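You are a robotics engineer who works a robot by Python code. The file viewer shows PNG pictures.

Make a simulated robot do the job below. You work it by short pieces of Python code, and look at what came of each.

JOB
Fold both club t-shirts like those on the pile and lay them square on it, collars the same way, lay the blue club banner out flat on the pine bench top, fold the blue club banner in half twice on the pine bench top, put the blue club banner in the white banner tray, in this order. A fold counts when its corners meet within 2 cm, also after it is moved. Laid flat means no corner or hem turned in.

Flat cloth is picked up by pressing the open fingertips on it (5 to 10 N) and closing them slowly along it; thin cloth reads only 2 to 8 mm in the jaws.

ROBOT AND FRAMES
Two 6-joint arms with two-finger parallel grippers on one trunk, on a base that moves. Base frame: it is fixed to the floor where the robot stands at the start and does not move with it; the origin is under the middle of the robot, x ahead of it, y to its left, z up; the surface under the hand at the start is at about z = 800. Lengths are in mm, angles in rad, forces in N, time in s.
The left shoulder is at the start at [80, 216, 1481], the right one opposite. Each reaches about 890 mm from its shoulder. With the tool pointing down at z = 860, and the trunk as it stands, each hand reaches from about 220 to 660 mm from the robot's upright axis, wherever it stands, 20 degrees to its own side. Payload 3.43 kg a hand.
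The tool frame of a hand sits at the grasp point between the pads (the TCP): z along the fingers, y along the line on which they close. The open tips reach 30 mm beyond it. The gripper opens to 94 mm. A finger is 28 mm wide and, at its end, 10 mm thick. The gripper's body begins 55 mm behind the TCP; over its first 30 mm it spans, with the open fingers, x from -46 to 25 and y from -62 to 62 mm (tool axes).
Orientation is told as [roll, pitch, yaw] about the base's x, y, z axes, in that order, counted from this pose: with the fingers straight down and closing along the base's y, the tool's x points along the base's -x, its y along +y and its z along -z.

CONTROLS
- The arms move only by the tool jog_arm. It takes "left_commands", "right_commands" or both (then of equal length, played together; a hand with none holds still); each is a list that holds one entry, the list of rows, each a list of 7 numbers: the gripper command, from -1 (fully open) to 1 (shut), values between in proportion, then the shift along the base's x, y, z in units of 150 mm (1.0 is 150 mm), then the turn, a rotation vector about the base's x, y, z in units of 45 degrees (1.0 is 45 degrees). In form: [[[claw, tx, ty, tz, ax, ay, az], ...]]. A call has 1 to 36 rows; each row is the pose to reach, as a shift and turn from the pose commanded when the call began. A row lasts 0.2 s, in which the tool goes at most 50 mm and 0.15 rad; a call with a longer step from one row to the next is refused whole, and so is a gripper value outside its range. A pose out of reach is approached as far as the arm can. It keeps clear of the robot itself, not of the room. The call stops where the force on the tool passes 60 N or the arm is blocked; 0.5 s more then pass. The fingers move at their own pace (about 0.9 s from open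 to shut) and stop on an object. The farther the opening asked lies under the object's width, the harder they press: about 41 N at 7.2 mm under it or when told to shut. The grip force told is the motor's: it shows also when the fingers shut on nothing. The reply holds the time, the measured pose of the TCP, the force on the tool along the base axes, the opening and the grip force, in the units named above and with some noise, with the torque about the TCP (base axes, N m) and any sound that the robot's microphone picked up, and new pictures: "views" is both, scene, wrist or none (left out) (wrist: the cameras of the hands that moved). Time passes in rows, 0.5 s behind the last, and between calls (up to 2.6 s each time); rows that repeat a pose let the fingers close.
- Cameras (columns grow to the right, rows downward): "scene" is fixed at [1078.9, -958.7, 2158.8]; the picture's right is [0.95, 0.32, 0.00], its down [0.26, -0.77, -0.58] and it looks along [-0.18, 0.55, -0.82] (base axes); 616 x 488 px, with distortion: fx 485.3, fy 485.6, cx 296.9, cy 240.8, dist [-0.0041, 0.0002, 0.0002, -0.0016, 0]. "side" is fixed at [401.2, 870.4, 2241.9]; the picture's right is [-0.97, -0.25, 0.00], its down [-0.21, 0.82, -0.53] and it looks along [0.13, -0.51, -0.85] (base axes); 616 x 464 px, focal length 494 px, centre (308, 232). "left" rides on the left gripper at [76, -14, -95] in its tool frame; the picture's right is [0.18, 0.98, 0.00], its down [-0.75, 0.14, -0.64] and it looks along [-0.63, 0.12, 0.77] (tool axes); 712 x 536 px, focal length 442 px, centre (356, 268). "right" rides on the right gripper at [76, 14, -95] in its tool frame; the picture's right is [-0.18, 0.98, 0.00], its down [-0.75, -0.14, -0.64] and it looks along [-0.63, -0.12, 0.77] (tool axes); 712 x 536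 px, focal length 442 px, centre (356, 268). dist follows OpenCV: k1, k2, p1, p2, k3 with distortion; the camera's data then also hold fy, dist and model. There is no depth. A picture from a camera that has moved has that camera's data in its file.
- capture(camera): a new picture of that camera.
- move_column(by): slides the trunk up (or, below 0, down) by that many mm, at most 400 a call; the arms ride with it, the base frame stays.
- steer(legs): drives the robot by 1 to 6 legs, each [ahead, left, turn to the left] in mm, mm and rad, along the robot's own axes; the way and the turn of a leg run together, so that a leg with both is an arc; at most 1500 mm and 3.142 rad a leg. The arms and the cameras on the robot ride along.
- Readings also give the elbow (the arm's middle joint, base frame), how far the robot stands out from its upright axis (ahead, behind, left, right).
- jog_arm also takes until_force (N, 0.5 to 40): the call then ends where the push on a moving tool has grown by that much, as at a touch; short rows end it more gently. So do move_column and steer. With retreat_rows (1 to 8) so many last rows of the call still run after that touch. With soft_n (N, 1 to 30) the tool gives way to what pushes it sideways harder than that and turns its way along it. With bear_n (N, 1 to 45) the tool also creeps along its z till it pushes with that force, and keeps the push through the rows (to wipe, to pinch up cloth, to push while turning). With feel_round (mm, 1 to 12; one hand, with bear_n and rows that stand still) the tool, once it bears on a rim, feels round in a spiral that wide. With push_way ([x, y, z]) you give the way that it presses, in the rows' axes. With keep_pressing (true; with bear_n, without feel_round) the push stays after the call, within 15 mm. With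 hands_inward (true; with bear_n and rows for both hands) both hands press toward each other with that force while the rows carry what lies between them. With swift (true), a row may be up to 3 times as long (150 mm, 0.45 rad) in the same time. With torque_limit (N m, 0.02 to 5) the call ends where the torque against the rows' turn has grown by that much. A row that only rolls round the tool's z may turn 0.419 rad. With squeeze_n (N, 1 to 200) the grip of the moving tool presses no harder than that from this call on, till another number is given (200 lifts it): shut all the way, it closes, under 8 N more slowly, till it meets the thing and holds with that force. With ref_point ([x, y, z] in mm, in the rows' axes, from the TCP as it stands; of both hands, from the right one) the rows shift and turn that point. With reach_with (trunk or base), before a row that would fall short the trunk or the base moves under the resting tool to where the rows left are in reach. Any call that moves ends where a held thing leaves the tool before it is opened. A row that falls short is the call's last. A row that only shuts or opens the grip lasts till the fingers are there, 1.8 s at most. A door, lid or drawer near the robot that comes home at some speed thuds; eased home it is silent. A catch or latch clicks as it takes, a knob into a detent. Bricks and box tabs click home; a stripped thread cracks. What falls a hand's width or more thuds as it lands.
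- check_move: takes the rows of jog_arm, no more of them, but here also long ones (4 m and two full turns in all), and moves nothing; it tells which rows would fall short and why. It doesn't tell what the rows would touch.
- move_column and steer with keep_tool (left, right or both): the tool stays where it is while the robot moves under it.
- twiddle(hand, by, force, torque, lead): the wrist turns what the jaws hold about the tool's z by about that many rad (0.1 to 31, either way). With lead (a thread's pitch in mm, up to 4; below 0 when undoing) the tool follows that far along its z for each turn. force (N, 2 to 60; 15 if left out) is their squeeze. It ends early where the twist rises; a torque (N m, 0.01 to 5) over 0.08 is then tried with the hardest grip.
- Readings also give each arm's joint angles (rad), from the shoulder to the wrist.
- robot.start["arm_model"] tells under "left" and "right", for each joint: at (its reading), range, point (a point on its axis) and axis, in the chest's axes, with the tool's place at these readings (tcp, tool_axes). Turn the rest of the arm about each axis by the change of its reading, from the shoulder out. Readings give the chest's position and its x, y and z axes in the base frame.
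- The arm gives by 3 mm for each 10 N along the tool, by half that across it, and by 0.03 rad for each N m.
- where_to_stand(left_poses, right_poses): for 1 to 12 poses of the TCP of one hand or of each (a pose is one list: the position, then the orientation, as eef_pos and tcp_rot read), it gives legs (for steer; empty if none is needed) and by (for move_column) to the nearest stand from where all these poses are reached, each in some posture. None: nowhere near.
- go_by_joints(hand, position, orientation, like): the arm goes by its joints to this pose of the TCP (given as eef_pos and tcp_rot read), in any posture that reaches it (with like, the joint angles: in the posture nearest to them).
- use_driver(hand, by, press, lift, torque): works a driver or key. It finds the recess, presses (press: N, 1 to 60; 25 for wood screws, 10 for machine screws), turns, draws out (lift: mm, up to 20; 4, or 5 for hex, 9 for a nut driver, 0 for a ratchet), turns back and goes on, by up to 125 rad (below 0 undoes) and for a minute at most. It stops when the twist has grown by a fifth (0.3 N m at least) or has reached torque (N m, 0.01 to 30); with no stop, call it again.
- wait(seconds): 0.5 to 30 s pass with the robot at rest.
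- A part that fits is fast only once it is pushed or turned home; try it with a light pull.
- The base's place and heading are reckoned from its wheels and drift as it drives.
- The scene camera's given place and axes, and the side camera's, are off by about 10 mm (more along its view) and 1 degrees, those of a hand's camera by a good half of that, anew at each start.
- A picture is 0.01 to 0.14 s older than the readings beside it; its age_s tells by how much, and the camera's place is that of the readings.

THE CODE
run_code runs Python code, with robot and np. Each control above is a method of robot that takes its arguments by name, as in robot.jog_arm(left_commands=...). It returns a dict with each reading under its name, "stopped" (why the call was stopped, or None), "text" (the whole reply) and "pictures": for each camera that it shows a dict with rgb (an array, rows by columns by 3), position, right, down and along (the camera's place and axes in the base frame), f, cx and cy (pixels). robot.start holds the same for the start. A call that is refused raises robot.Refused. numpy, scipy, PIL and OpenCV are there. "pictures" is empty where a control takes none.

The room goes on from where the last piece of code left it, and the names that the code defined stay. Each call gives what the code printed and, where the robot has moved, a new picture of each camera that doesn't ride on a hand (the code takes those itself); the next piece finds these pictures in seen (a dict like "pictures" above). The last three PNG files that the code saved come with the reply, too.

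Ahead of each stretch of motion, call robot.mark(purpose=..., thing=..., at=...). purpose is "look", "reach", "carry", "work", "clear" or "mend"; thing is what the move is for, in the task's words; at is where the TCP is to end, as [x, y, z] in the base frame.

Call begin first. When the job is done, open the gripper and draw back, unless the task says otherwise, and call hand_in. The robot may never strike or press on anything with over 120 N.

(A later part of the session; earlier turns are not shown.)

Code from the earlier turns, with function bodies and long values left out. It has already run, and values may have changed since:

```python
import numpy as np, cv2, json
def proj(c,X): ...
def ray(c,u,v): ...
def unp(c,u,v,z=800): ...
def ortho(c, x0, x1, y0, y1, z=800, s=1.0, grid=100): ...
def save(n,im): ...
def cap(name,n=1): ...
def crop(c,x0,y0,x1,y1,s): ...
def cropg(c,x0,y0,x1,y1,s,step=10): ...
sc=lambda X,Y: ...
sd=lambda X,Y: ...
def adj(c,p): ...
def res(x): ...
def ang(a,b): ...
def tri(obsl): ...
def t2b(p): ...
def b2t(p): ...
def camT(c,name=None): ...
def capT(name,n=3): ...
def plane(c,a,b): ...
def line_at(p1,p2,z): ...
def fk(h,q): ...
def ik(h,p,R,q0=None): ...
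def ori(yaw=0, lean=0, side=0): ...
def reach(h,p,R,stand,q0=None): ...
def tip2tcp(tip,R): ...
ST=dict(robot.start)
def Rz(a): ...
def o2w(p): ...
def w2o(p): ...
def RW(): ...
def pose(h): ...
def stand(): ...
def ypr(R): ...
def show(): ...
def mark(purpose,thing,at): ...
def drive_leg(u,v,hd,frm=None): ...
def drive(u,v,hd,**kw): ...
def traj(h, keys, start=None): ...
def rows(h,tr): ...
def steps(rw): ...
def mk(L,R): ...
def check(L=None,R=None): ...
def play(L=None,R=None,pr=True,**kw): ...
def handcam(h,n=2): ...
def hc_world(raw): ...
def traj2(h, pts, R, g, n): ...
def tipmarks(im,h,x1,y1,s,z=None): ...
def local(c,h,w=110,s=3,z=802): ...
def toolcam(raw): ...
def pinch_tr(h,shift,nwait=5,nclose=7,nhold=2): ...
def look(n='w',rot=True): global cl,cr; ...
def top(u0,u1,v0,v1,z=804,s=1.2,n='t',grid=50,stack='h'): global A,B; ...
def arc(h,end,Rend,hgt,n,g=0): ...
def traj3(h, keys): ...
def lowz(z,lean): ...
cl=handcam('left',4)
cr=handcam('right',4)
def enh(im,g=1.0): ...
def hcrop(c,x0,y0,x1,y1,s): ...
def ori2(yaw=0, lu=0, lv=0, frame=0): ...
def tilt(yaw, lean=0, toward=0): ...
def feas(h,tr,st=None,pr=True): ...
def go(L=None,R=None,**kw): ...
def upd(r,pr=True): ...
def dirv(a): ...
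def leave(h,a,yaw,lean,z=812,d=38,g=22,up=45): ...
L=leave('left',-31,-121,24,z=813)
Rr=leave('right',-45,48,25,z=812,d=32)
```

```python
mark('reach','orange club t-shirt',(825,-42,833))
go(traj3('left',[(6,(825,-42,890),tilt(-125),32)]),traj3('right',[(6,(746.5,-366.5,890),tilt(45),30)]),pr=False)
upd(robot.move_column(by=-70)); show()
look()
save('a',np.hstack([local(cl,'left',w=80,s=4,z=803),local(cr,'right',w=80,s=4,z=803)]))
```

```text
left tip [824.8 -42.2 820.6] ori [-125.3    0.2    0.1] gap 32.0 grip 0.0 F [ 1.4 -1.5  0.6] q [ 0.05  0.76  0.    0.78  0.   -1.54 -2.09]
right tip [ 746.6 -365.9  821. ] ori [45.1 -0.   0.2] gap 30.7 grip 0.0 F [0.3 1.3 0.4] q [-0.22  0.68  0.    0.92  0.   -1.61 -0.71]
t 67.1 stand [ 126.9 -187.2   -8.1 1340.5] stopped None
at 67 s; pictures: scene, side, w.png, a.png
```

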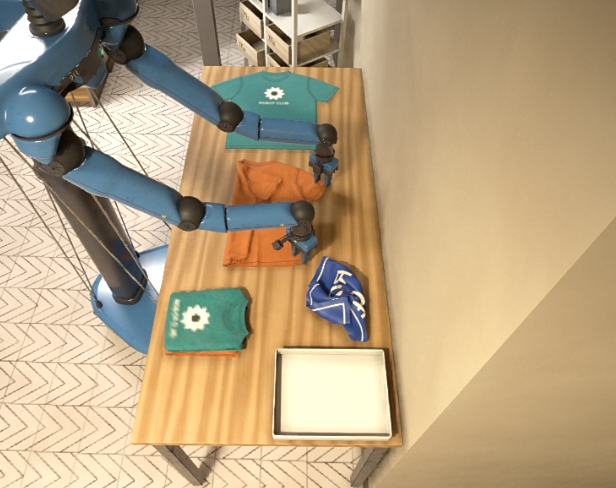

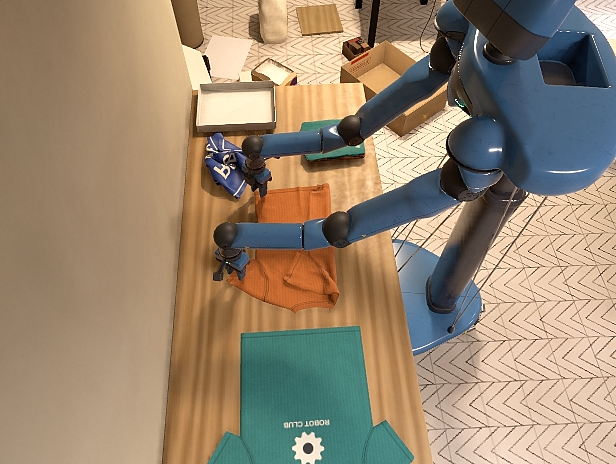

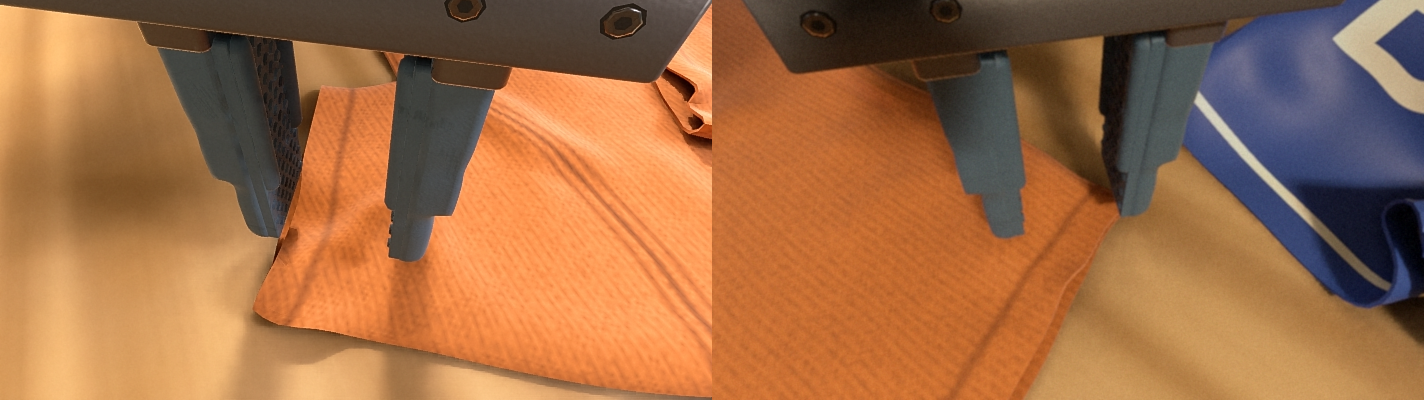

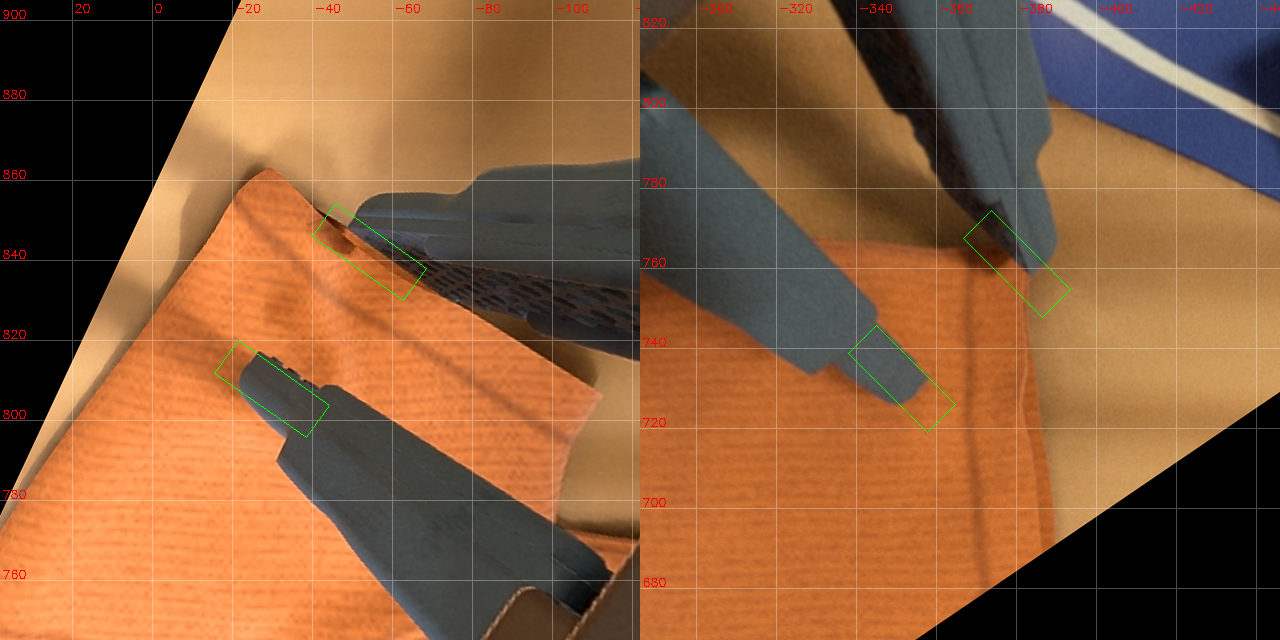

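```python
play(traj3('left',[(2,(823,-41,807),None,None)]),traj3('right',[(2,(746.5,-365.5,807),None,None)]),pr=False)
play(pinch_tr('left',13*dirv(145),nwait=4,nclose=5),pinch_tr('right',11*dirv(135),nwait=4,nclose=5),bear_n=7)
look('w0')
assert min(ST['left_finger_gap'],ST['right_finger_gap'])>2
L=traj3('left',[(4,(752,-34,876),tilt(-109,8,190),0),(8,(680,-36,926),tilt(-91,17,200),0),(12,(608,-38,878),tilt(-73,22,210),0),(17,(548,-39,820),tilt(-57,25,213),0)])
Rr=traj3('right',[(4,(710,-362,836),tilt(66,5,190),0),(8,(677,-367,856),tilt(88,12,200),0),(12,(642,-371,840),tilt(109,19,215),0),(17,(610,-373,816),tilt(132,25,225),0)])
mark('work','orange club t-shirt',(537,-46,847))
go(L,Rr)
look(); top(400,900,-480,170)
```

```text
| left_mean force: [4.55, -0.12, 7.67] | right_mean force: [2.36, 0.63, 6.87]
left tip [814.1 -34.9 802.3] ori [-125.3   -0.1    0. ] gap 4.0 grip 6.2 F [ 4.3 -1.5  7.7] q [ 0.06  0.72  0.    0.79 -0.   -1.51 -2.1 ]
right tip [ 739.6 -359.3  802.7] ori [45.   0.3 -0.3] gap 2.0 grip 11.8 F [ 2.6 -0.1  6.9] q [-0.24  0.66  0.    0.9   0.   -1.56 -0.69]
t 70.8 stand [ 126.9 -187.3   -8.1 1340.6] stopped None
Traceback (most recent call last):
  File "code30", line 5, in <module>
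    assert min(ST['left_finger_gap'],ST['right_finger_gap'])>2
           ^^^^^^^^^^^^^^^^^^^^^^^^^^^^^^^^^^^^^^^^^^^^^^^^^^^
AssertionError
at 71 s; pictures: scene, side, w0.png
```

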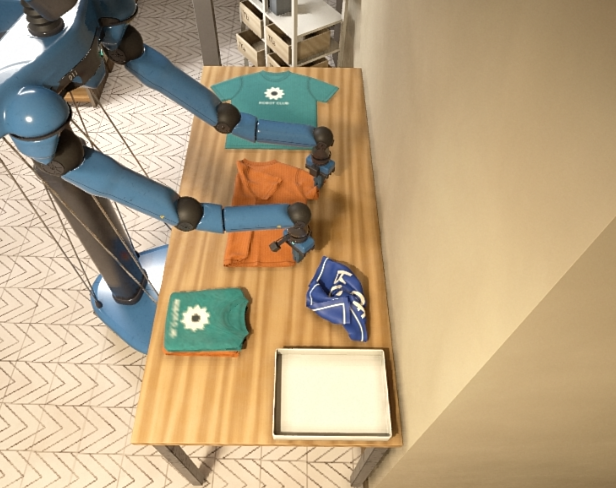

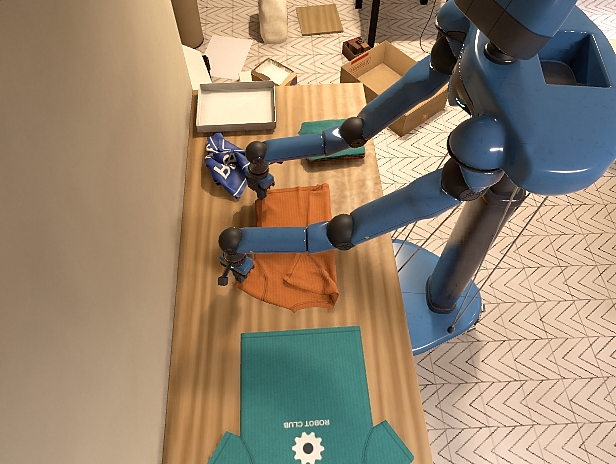

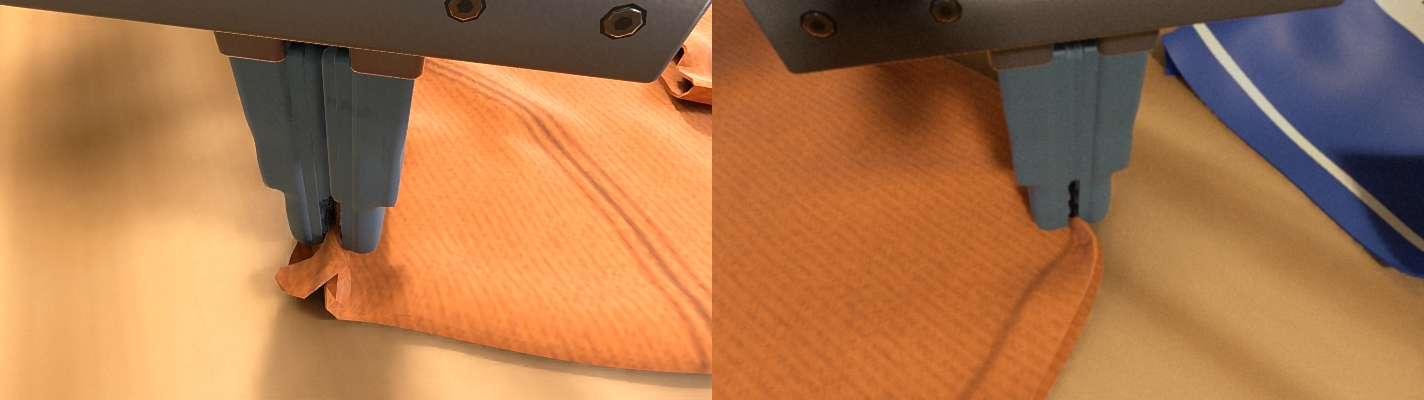

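```python
L=traj3('left',[(4,(752,-34,876),tilt(-109,8,190),0),(8,(680,-36,926),tilt(-91,17,200),0),(12,(608,-38,878),tilt(-73,22,210),0),(17,(550,-39,820),tilt(-57,25,213),0)])
Rr=traj3('right',[(4,(710,-363,836),tilt(66,5,190),0),(8,(677,-368,857),tilt(88,12,200),0),(12,(643,-372,841),tilt(109,19,215),0),(17,(612,-375,817),tilt(132,25,225),0)])
mark('work','orange club t-shirt',(539,-46,847))
go(L,Rr)
look(); top(400,900,-480,170)
```

```text
left tip [548.3 -37.7 816.4] ori [-56.8   0.2  24.6] gap 4.0 grip 5.9 F [1.8 1.4 0.7] q [-0.28 -0.27  0.    2.11 -0.36 -1.59 -0.62]
right tip [ 610.  -374.   813.8] ori [132.3   1.  -24.5] gap 1.7 grip 10.8 F [ 1.7 -0.2 -0.9] q [-0.06  0.04  0.    1.79  0.32 -1.55 -2.35]
t 74.7 stand [ 126.9 -187.2   -8.1 1340.6] stopped None
at 75 s; pictures: scene, side, w.png, t.png
```

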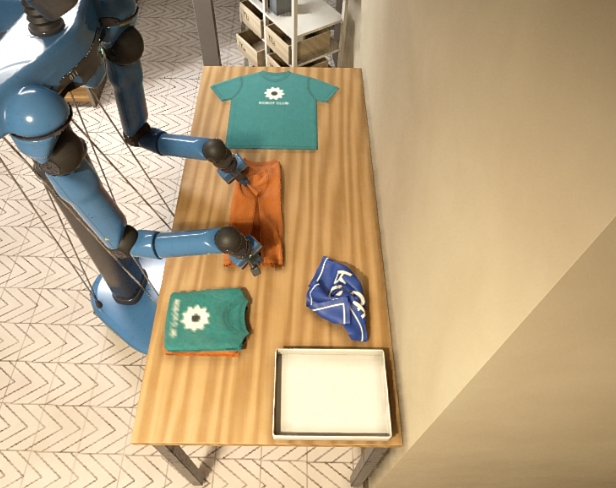

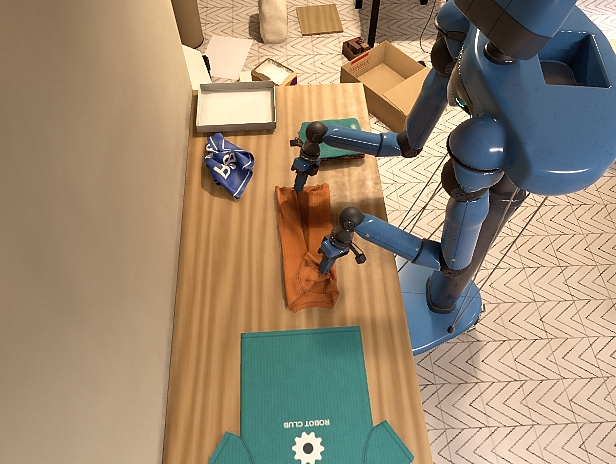

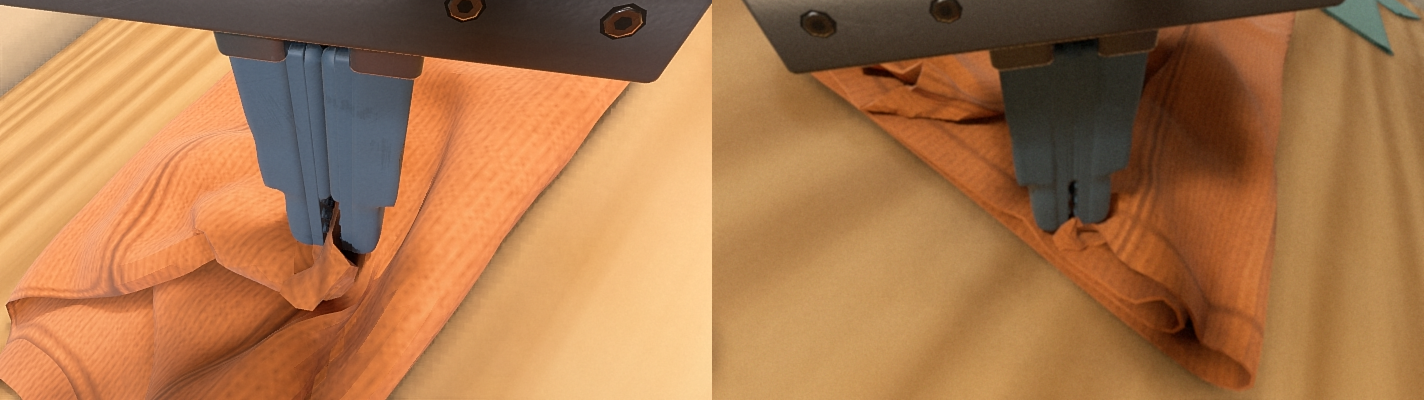

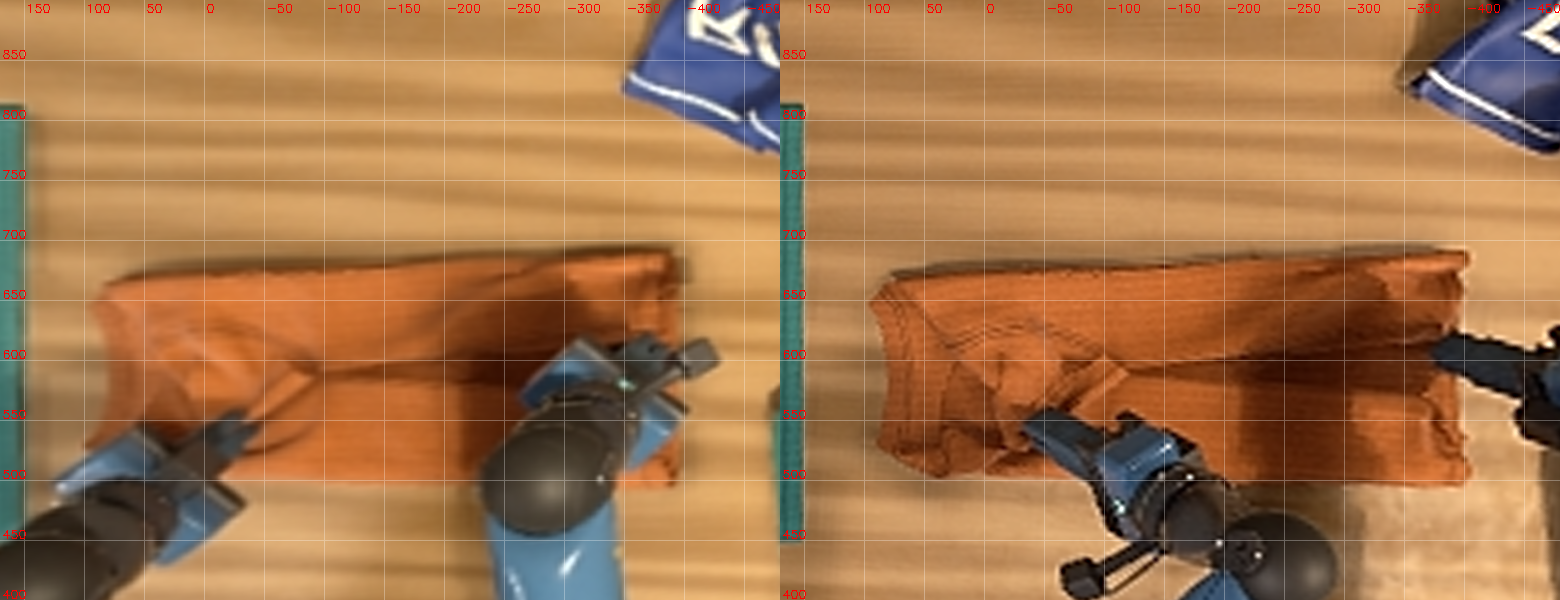

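```python
L=traj3('left',[(4,(630,-30,890),tilt(-76,20,210),0),(7,(700,-24,912),tilt(-92,15,200),0),(9,(745,-24,884),tilt(-100,12,195),0),(12,(690,-22,908),tilt(-90,15,200),0),(16,(622,-22,866),tilt(-73,21,210),0),(20,(570,-24,820),tilt(-57,25,213),0)])
Rr=traj3('right',[(4,(640,-372,840),tilt(116,20,215),0),(7,(672,-366,853),tilt(100,15,205),0),(9,(688,-364,848),tilt(96,13,200),0),(12,(668,-366,852),tilt(103,15,205),0),(16,(634,-371,837),tilt(118,20,215),0),(20,(602,-375,816),tilt(132,25,225),0)])
mark('mend','orange club t-shirt',(559,-31,847))
go(L,Rr)
look(); top(400,900,-480,170)
```

```text
left tip [569.5 -23.4 819.4] ori [-57.1  -0.1  25.1] gap 4.0 grip 5.9 F [2.9 0.6 0.9] q [-0.2  -0.23  0.    2.09 -0.35 -1.58 -0.7 ]
right tip [ 602.3 -374.7  816.3] ori [132.    1.3 -25.2] gap 1.7 grip 11.7 F [-0.3  0.1 -0.1] q [-0.06  0.02  0.    1.82  0.33 -1.55 -2.35]
t 79.2 stand [ 126.9 -187.3   -8.1 1340.6] stopped None
at 79 s; pictures: scene, side, w.png, t.png
```

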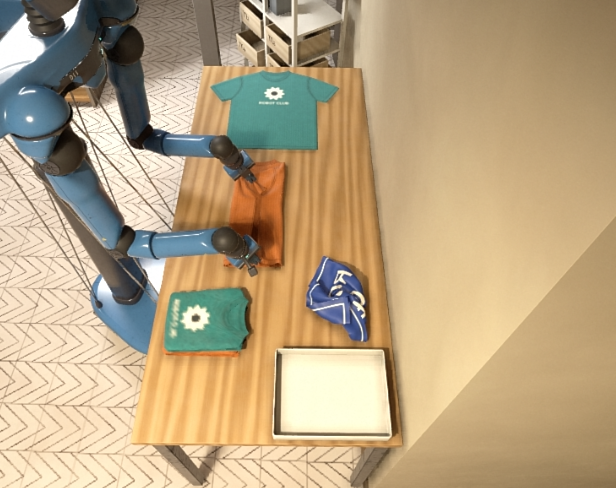

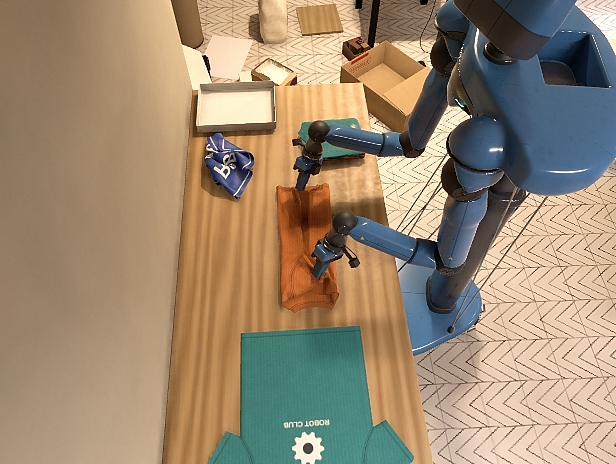

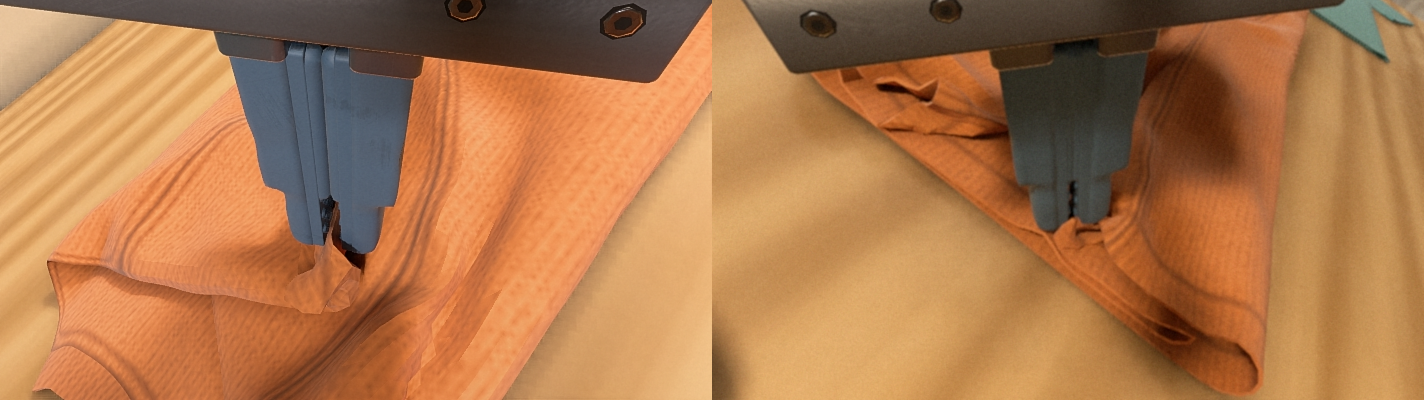

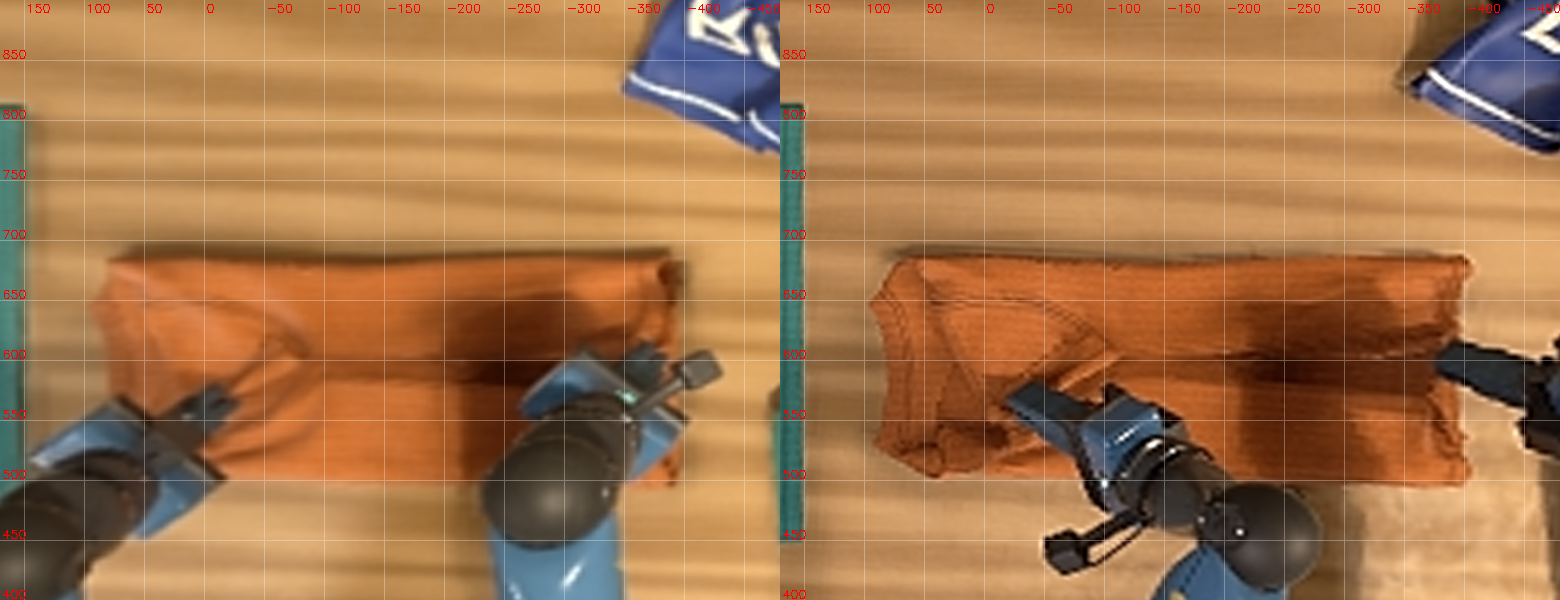

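```python
import time; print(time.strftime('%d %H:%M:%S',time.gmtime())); show()
L=leave('left',213,-57,25,z=823,d=36); Rr=leave('right',225,132,25,z=813,d=30)
mark('clear','orange club t-shirt',L[-1][0]+[0,0,30])
go(L,Rr)
look(); top(400,800,-480,170)
```

```text
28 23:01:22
left tip [569.5 -23.4 819.4] ori [-57.1  -0.1  25.1] gap 4.0 grip 5.9 F [2.9 0.6 0.9] q [-0.2  -0.23  0.    2.09 -0.35 -1.58 -0.7 ]
right tip [ 602.3 -374.7  816.3] ori [132.    1.3 -25.2] gap 1.7 grip 11.7 F [-0.3  0.1 -0.1] q [-0.06  0.02  0.    1.82  0.33 -1.55 -2.35]
t 79.2 stand [ 126.9 -187.3   -8.1 1340.6] stopped None
{'left_commands': (np.float64(21.1), np.float64(0.087)), 'right_commands': (np.float64(22.2), np.float64(0.087))}
Traceback (most recent call last):
  File "code33", line 5, in <module>
    go(L,Rr)
    ~~^^^^^^
  File "code26", line 5, in go
    print({a:steps(v[0]) for a,v in k.items()}); raise RuntimeError(r['text'])
                                                 ^^^^^^^^^^^^^^^^^^^^^^^^^^^^^
RuntimeError: left hand would fall short: row 8 (row 8: joint 5 at its end (1 is at the shoulder); short by 19.0 mm and 0.017 rad; the last pose is in reach with the trunk moved by 50.0 mm; with reach_with the robot looks for a place from which the rows are in reach)
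at 79 s; pictures: scene, side
```

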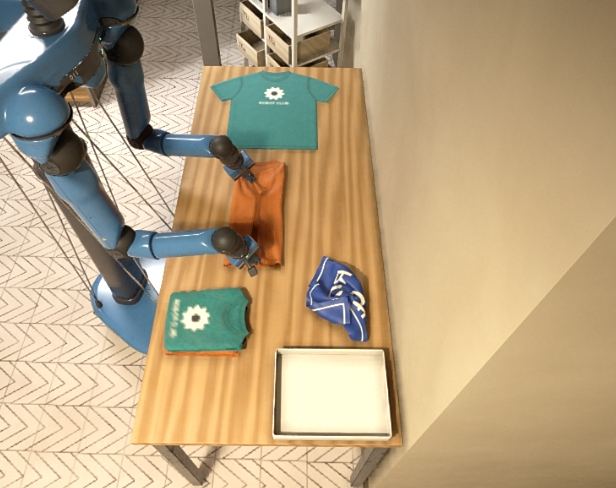

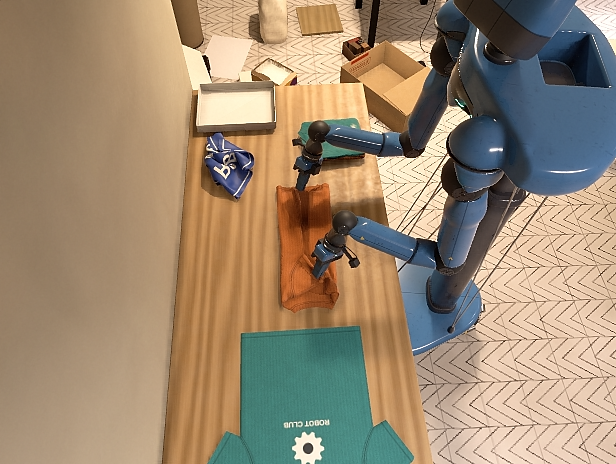

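```python
def leave(h,a,yaw,lean,z=812,d=38,g=22,up=45,endlean=0):
    p,_=pose(h); e=dirv(a); q=lambda s,zz: np.r_[(p+e*s)[:2],zz]
    return traj3(h,[(1,q(1,p[2]),tilt(yaw,lean-4,a),g),(2,q(5,p[2]),tilt(yaw,lean-9,a),g),(5,q(d,z),tilt(yaw,max(4,endlean),a),g),(8,q(d+15,z+up),tilt(yaw,endlean,a),g+6)])
L=leave('left',213,-57,25,z=823,d=36,endlean=9,up=35); Rr=leave('right',225,132,25,z=813,d=30,endlean=6,up=40)
mark('clear','orange club t-shirt',L[-1][0]+[0,0,30])
go(L,Rr)
look(); top(400,800,-480,170)
```

```text
left tip [526.4 -51.4 858.4] ori [-57.2   0.2   9.3] gap 29.0 grip 0.0 F [ 1.4 -0.8 -0.5] q [-0.17 -0.18  0.    2.22 -0.13 -1.94 -0.74]
right tip [ 570.9 -407.   853.1] ori [132.    0.5  -5.9] gap 28.7 grip 0.0 F [ 1.8 -0.4 -0.3] q [-0.11  0.12  0.    1.9   0.08 -1.94 -2.3 ]
t 81.6 stand [ 126.9 -187.2   -8.1 1340.5] stopped None
at 82 s; pictures: scene, side, w.png, t.png
```

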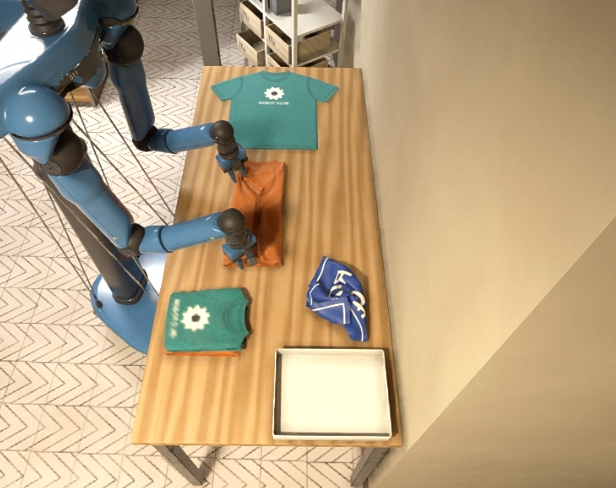

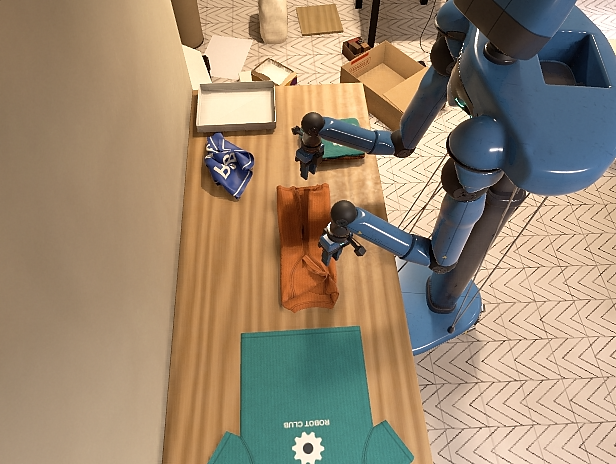

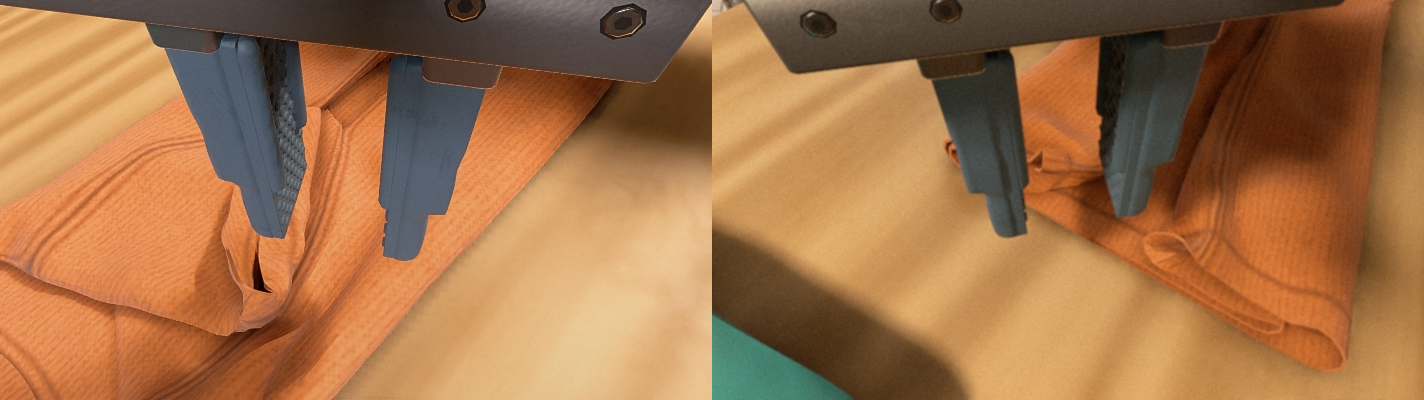

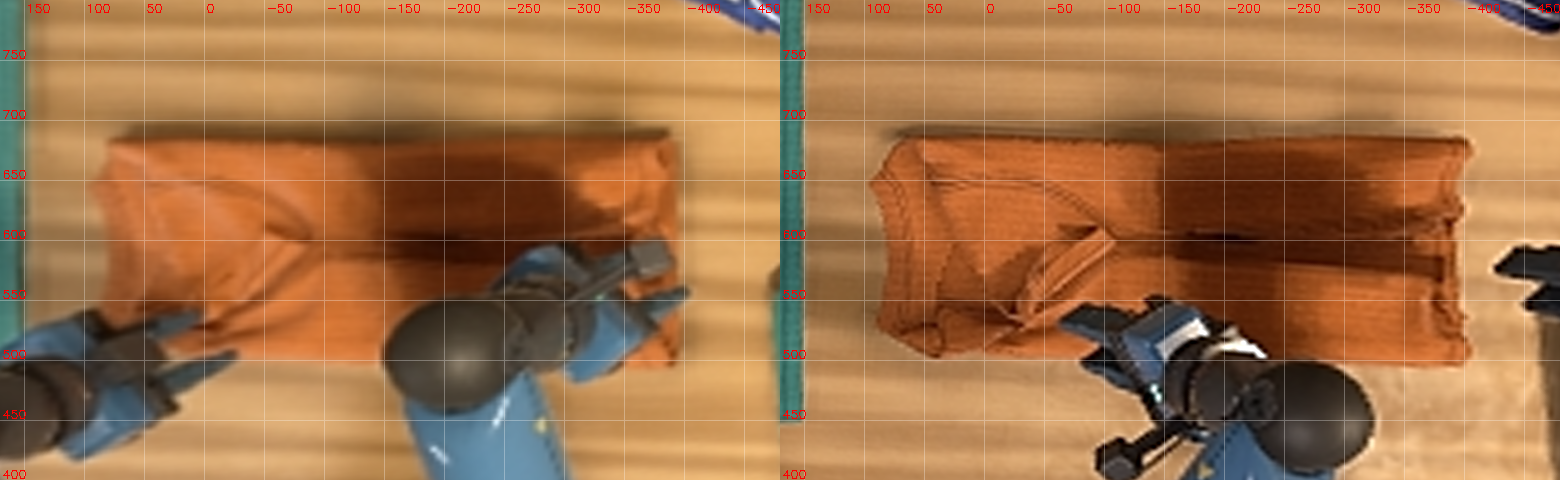

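```python
def spin_tr(c0,c1,off,yaw0,dang,n,z,g,nwait=0):
    tr=[]
    for i in range(1,n+1):
        s=i/n; s=0.35*(1-np.cos(np.pi*s))/2+0.65*s; a=dang*s
        c=np.array(c0)+(np.array(c1)-np.array(c0))*s
        tr.append((np.r_[c+Rz(np.radians(a))[:2,:2]@np.array(off,float),z],tilt(yaw0+a),g))
    return [(np.r_[np.array(c0)+np.array(off),z],tilt(yaw0),g)]*nwait+tr
for H in(1330,1345,1360):
    st=(135,-178,0,H); print('H',H)
    feas('left',spin_tr((591,-151),(570,-175),(0,190),-110,90,6,808,70),st)
    feas('right',spin_tr((591,-151),(570,-175),(0,-185),50,90,6,806,70),st)
    feas('left',[(np.array(p,float),R,0) for p,R in[((798,-115,806),tilt(-90,14,90)),((790,-115,830),tilt(-90,14,90)),((570,-115,970),tilt(-90,35,160)),((450,-115,890),tilt(-90,30,160)),((368,-115,825),tilt(-90,25,155)),((345,-105,806),tilt(-90,10,90))]],st)
```

```text
H 1330
left err 0.0 at 3 qmin [-0.91 -0.34  0.    1.96  0.   -1.93 -1.69] qmax [-0.02 -0.04  0.    2.24  0.   -1.9   0.56]
right err 0.0 at 4 qmin [-0.38  0.18  0.    0.85  0.   -1.88 -2.06] qmax [-0.14  0.72  0.    1.7   0.   -1.56 -0.94]
left err 0.0 at 2 qmin [-1.05 -0.66  0.    0.74 -0.25 -1.74 -1.43] qmax [-0.16  0.76  0.    2.49  0.24 -1.38 -0.52]
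H 1345
left err 0.0 at 0 qmin [-0.91 -0.35  0.    1.92  0.   -1.88 -1.69] qmax [-0.02 -0.04  0.    2.2   0.   -1.85  0.56]
right err 0.0 at 5 qmin [-0.38  0.17  0.    0.78  0.   -1.83 -2.06] qmax [-0.14  0.73  0.    1.66  0.   -1.5  -0.94]
left err 0.0 at 1 qmin [-1.05 -0.66  0.    0.65 -0.25 -1.68 -1.45] qmax [-0.16  0.78  0.    2.45  0.24 -1.34 -0.51]
H 1360
left err 0.0 at 2 qmin [-0.91 -0.36  0.    1.88  0.   -1.83 -1.69] qmax [-0.02 -0.05  0.    2.15  0.   -1.8   0.56]
right err 0.0 at 1 qmin [-0.38  0.17  0.    0.7   0.   -1.79 -2.06] qmax [-0.14  0.74  0.    1.62  0.   -1.44 -0.94]
left err 0.0 at 0 qmin [-1.05 -0.66  0.    0.54 -0.26 -1.62 -1.47] qmax [-0.16  0.81  0.    2.41  0.25 -1.29 -0.49]
at 82 s; pictures: none, as the robot has not moved
```

```python
mark('reach','orange club t-shirt',(591,39,845))
drive(135,-178,0)
go(traj3('left',[(5,(585,30,848),tilt(-100,3,200),70),(7,(591,39,818),tilt(-110),70)]),traj3('right',[(7,(588,-345,840),tilt(60,1,200),70),(10,(591,-336,814),tilt(50),70)])[:0] or traj3('right',[(8,(588,-345,838),tilt(64,1,200),70),(10,(591,-336,814),tilt(50),70)])) if False else None
L=traj3('left',[(8,(587,32,846),tilt(-102,2,200),70),(11,(591,39,819),tilt(-110),70)])
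Rr=traj3('right',[(8,(588,-345,840),tilt(70,1,200),70),(11,(591,-336,816),tilt(50),70)])
go(L,Rr)
look('w0')
save('a',np.hstack([local(cl,'left',w=110,s=3,z=808),local(cr,'right',w=110,s=3,z=808)]))
```

```text
Traceback (most recent call last):
  File "code36", line 7, in <module>
    go(L,Rr)
    ~~^^^^^^
  File "code26", line 6, in go
    return play(L,R,**kw)
  File "code8", line 59, in play
    r=robot.jog_arm(**mk(L,R),**kw); upd(r)
Refused: row 1 steps farther than a row can; nothing moved
at 83 s; pictures: scene, side
```

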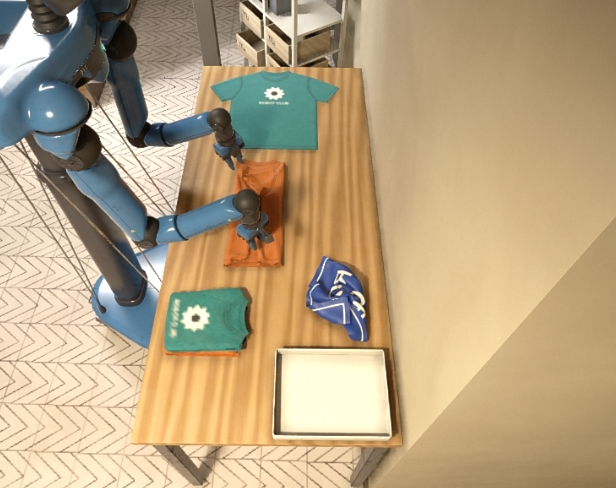

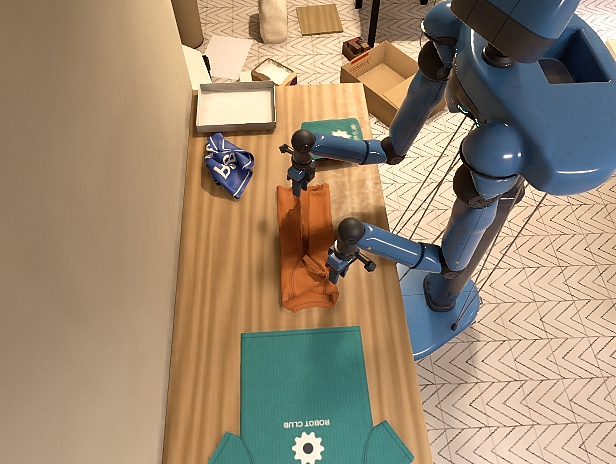

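```python
show()
L=traj3('left',[(10,(587,32,846),tilt(-102,2,200),70),(13,(591,39,819),tilt(-110),70)])
Rr=traj3('right',[(10,(588,-338,840),tilt(70,1,200),70),(13,(591,-336,816),tilt(50),70)])
go(L,Rr)
look('w0')
save('a',np.hstack([local(cl,'left',w=110,s=3,z=808),local(cr,'right',w=110,s=3,z=808)]))
```

```text
left tip [510.   13.  858.3] ori [-48.9   0.2   9.4] gap 29.0 grip 0.1 F [0.9 0.  0.6] q [-0.17 -0.17  0.    2.22 -0.13 -1.94 -0.73]
right tip [ 604.5 -332.4  852.9] ori [140.3   0.5  -6. ] gap 28.7 grip 0.1 F [ 1.5 -0.3  0.8] q [-0.11  0.12  0.    1.9   0.08 -1.94 -2.3 ]
t 82.9 stand [ 130.6 -177.5   -0.4 1340.5] stopped None
left tip [591.8  39.8 818.3] ori [-109.8    0.3   -0.1] gap 70.0 grip 0.1 F [ 2.6 -0.   1.7] q [ 0.01  0.09  0.    1.82  0.   -1.91 -1.92]
right tip [ 592.1 -334.8  816. ] ori [50.1 -0.1  0.2] gap 69.6 grip 0.1 F [ 0.1  0.5 -0.5] q [-0.15  0.1   0.    1.8   0.   -1.9  -0.72]
t 86.5 stand [ 130.8 -177.    -0.2 1340.5] stopped None
at 87 s; pictures: scene, side, w0.png, a.png
```

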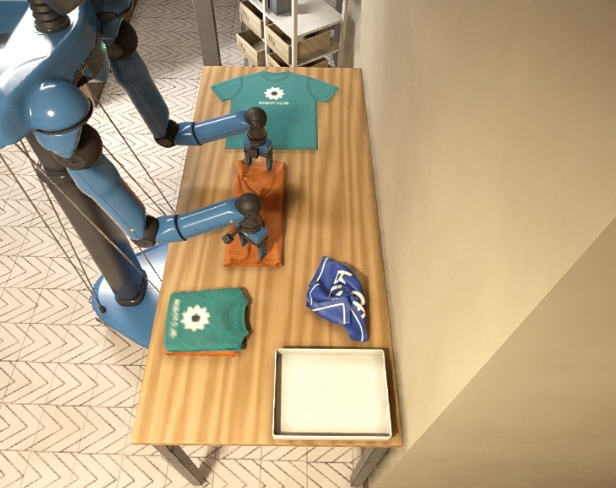

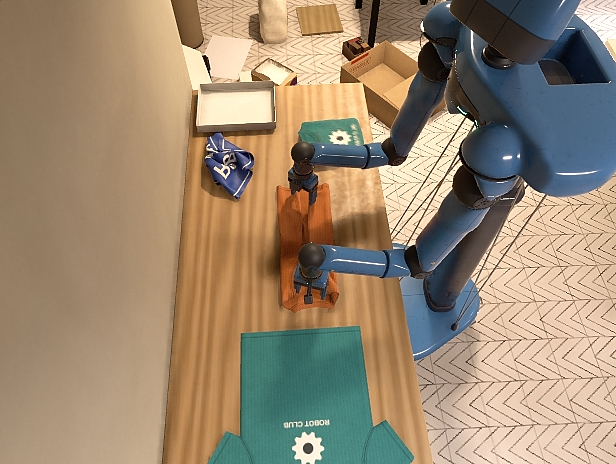

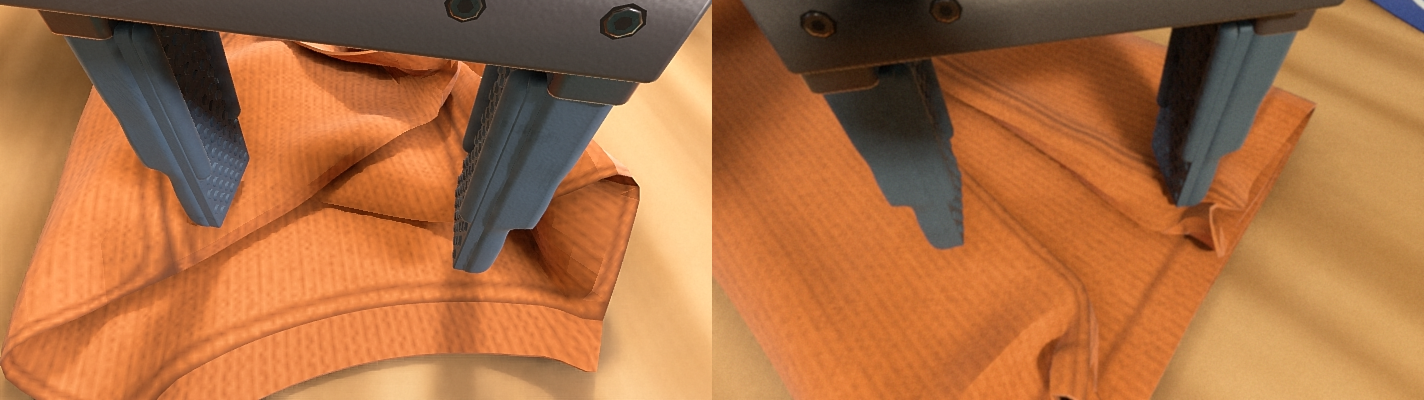

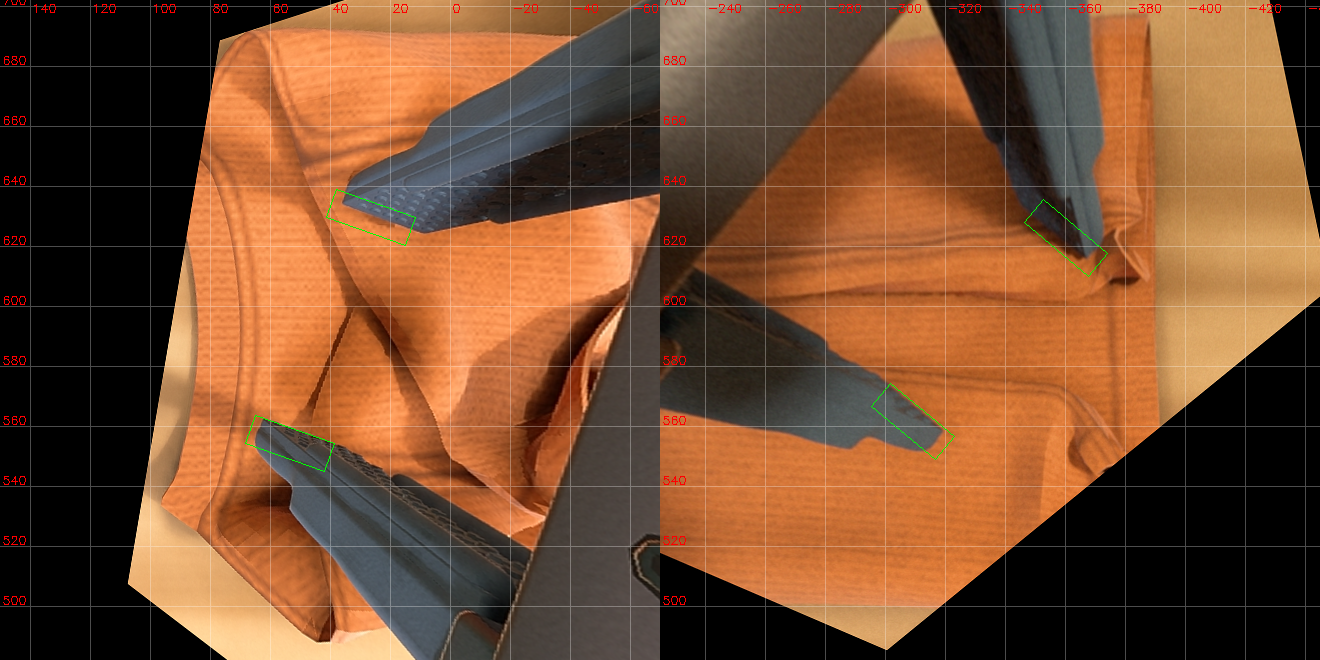

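```python
zl=pose('left')[0][2]; zr=pose('right')[0][2]
L=spin_tr((592,-150),(572,-175),(0,190),-110,90,18,zl,70,nwait=6)
Rr=spin_tr((592,-150),(572,-175),(0,-185),50,90,18,zr,70,nwait=6)
mark('work','orange club t-shirt',(382,-175,838))
go(L,Rr,bear_n=4)
look(); top(280,900,-420,100)
```

```text
left tip [ 381.2 -174.5  805.4] ori [-20.    0.1   0.4] gap 70.0 grip 0.0 F [2.6 0.8 3.9] q [-0.9  -0.22  0.    2.1  -0.01 -1.88  0.55]
right tip [ 756.6 -175.5  805.2] ori [139.9   0.1  -0.2] gap 69.6 grip 0.0 F [ 0.1 -1.6  2.5] q [-0.38  0.74  0.    0.76  0.   -1.5  -2.06]
t 91.8 stand [ 130.8 -177.    -0.2 1340.5] stopped None
at 92 s; pictures: scene, side, w.png, t.png
```

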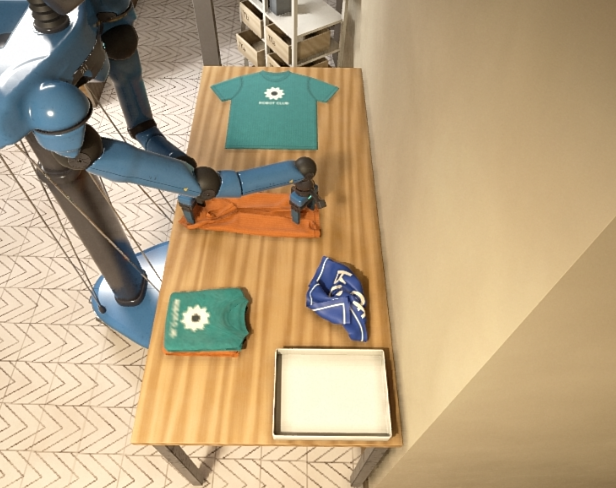

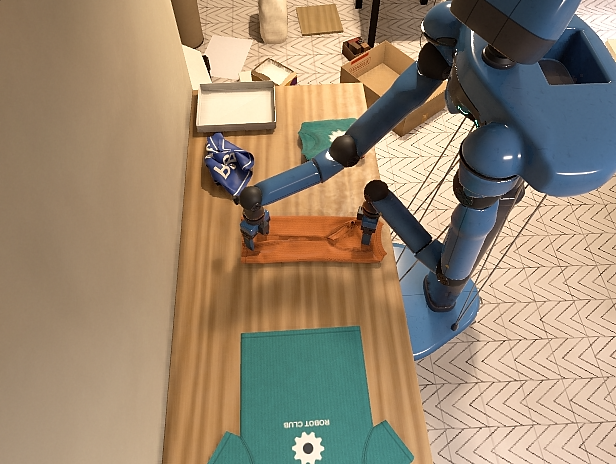

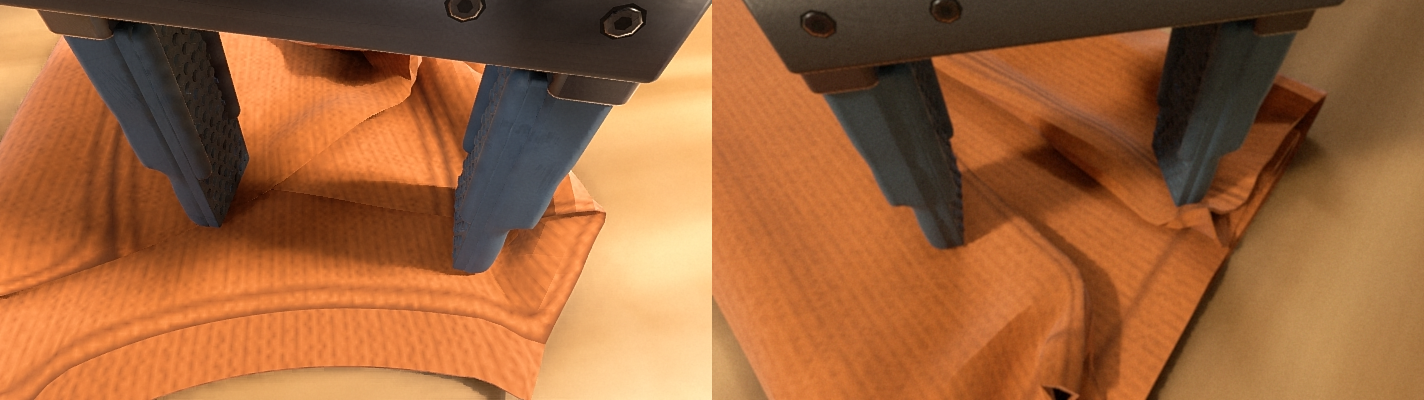

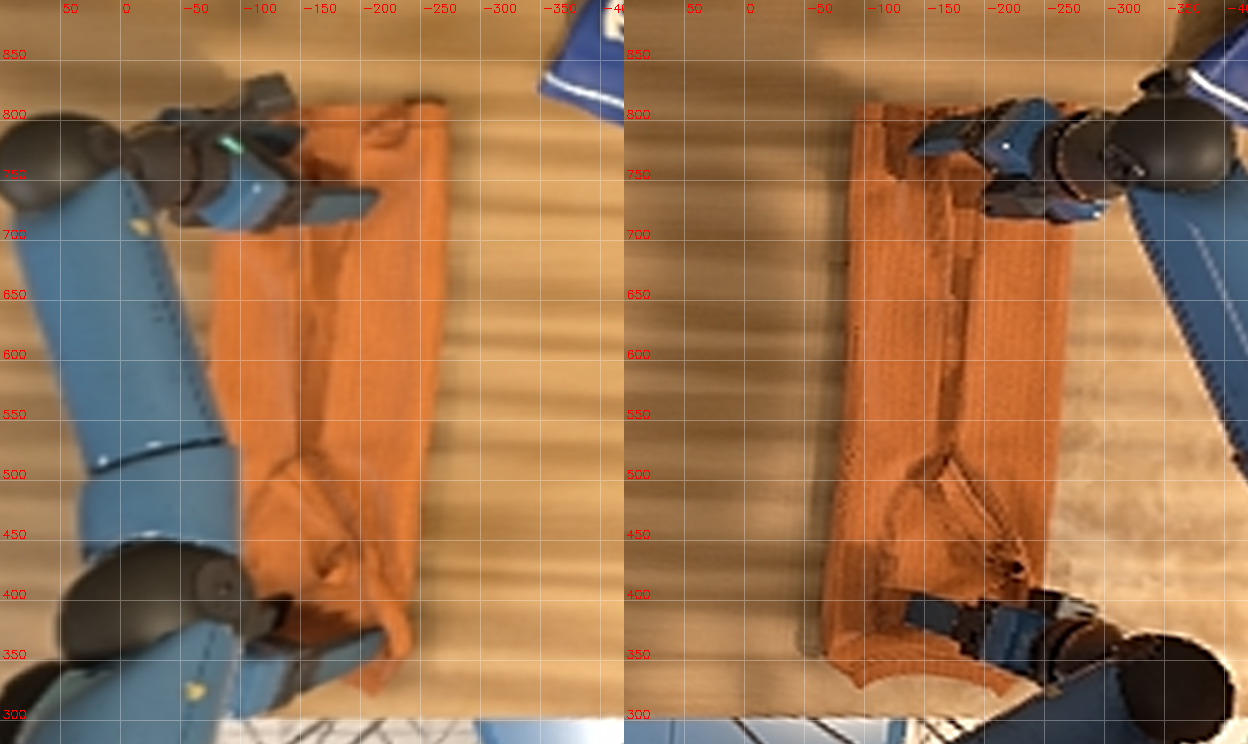

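```python
RLh=tilt(-93,6,87); RRh=tilt(87,6,-93)
L=traj3('left',[(2,(385,-168,842),tilt(-28,3,150),62),(7,(580,-112,872),tilt(-62,8,140),42),(11,(770,-122,850),tilt(-88,7,100),32),(13,(795,-125,823),RLh,32)])
Rr=traj3('right',[(2,(757,-180,842),tilt(133,1,-93),62),(7,(775,-240,858),tilt(106,5,-93),42),(11,(788,-237,842),tilt(90,6,-93),32),(13,(790,-236,823),RRh,32)])
mark('reach','orange club t-shirt',(795,-122,838))
go(L,Rr)
look(); top(280,900,-420,100)
save('a',np.hstack([local(cl,'left',w=80,s=4,z=806),local(cr,'right',w=80,s=4,z=806)]))
```

```text
Traceback (most recent call last):
  File "code39", line 6, in <module>
    go(L,Rr)
    ~~^^^^^^
  File "code26", line 6, in go
    return play(L,R,**kw)
  File "code8", line 59, in play
    r=robot.jog_arm(**mk(L,R),**kw); upd(r)
Refused: row 6 steps farther than a row can; nothing moved
at 92 s; pictures: scene, side
```

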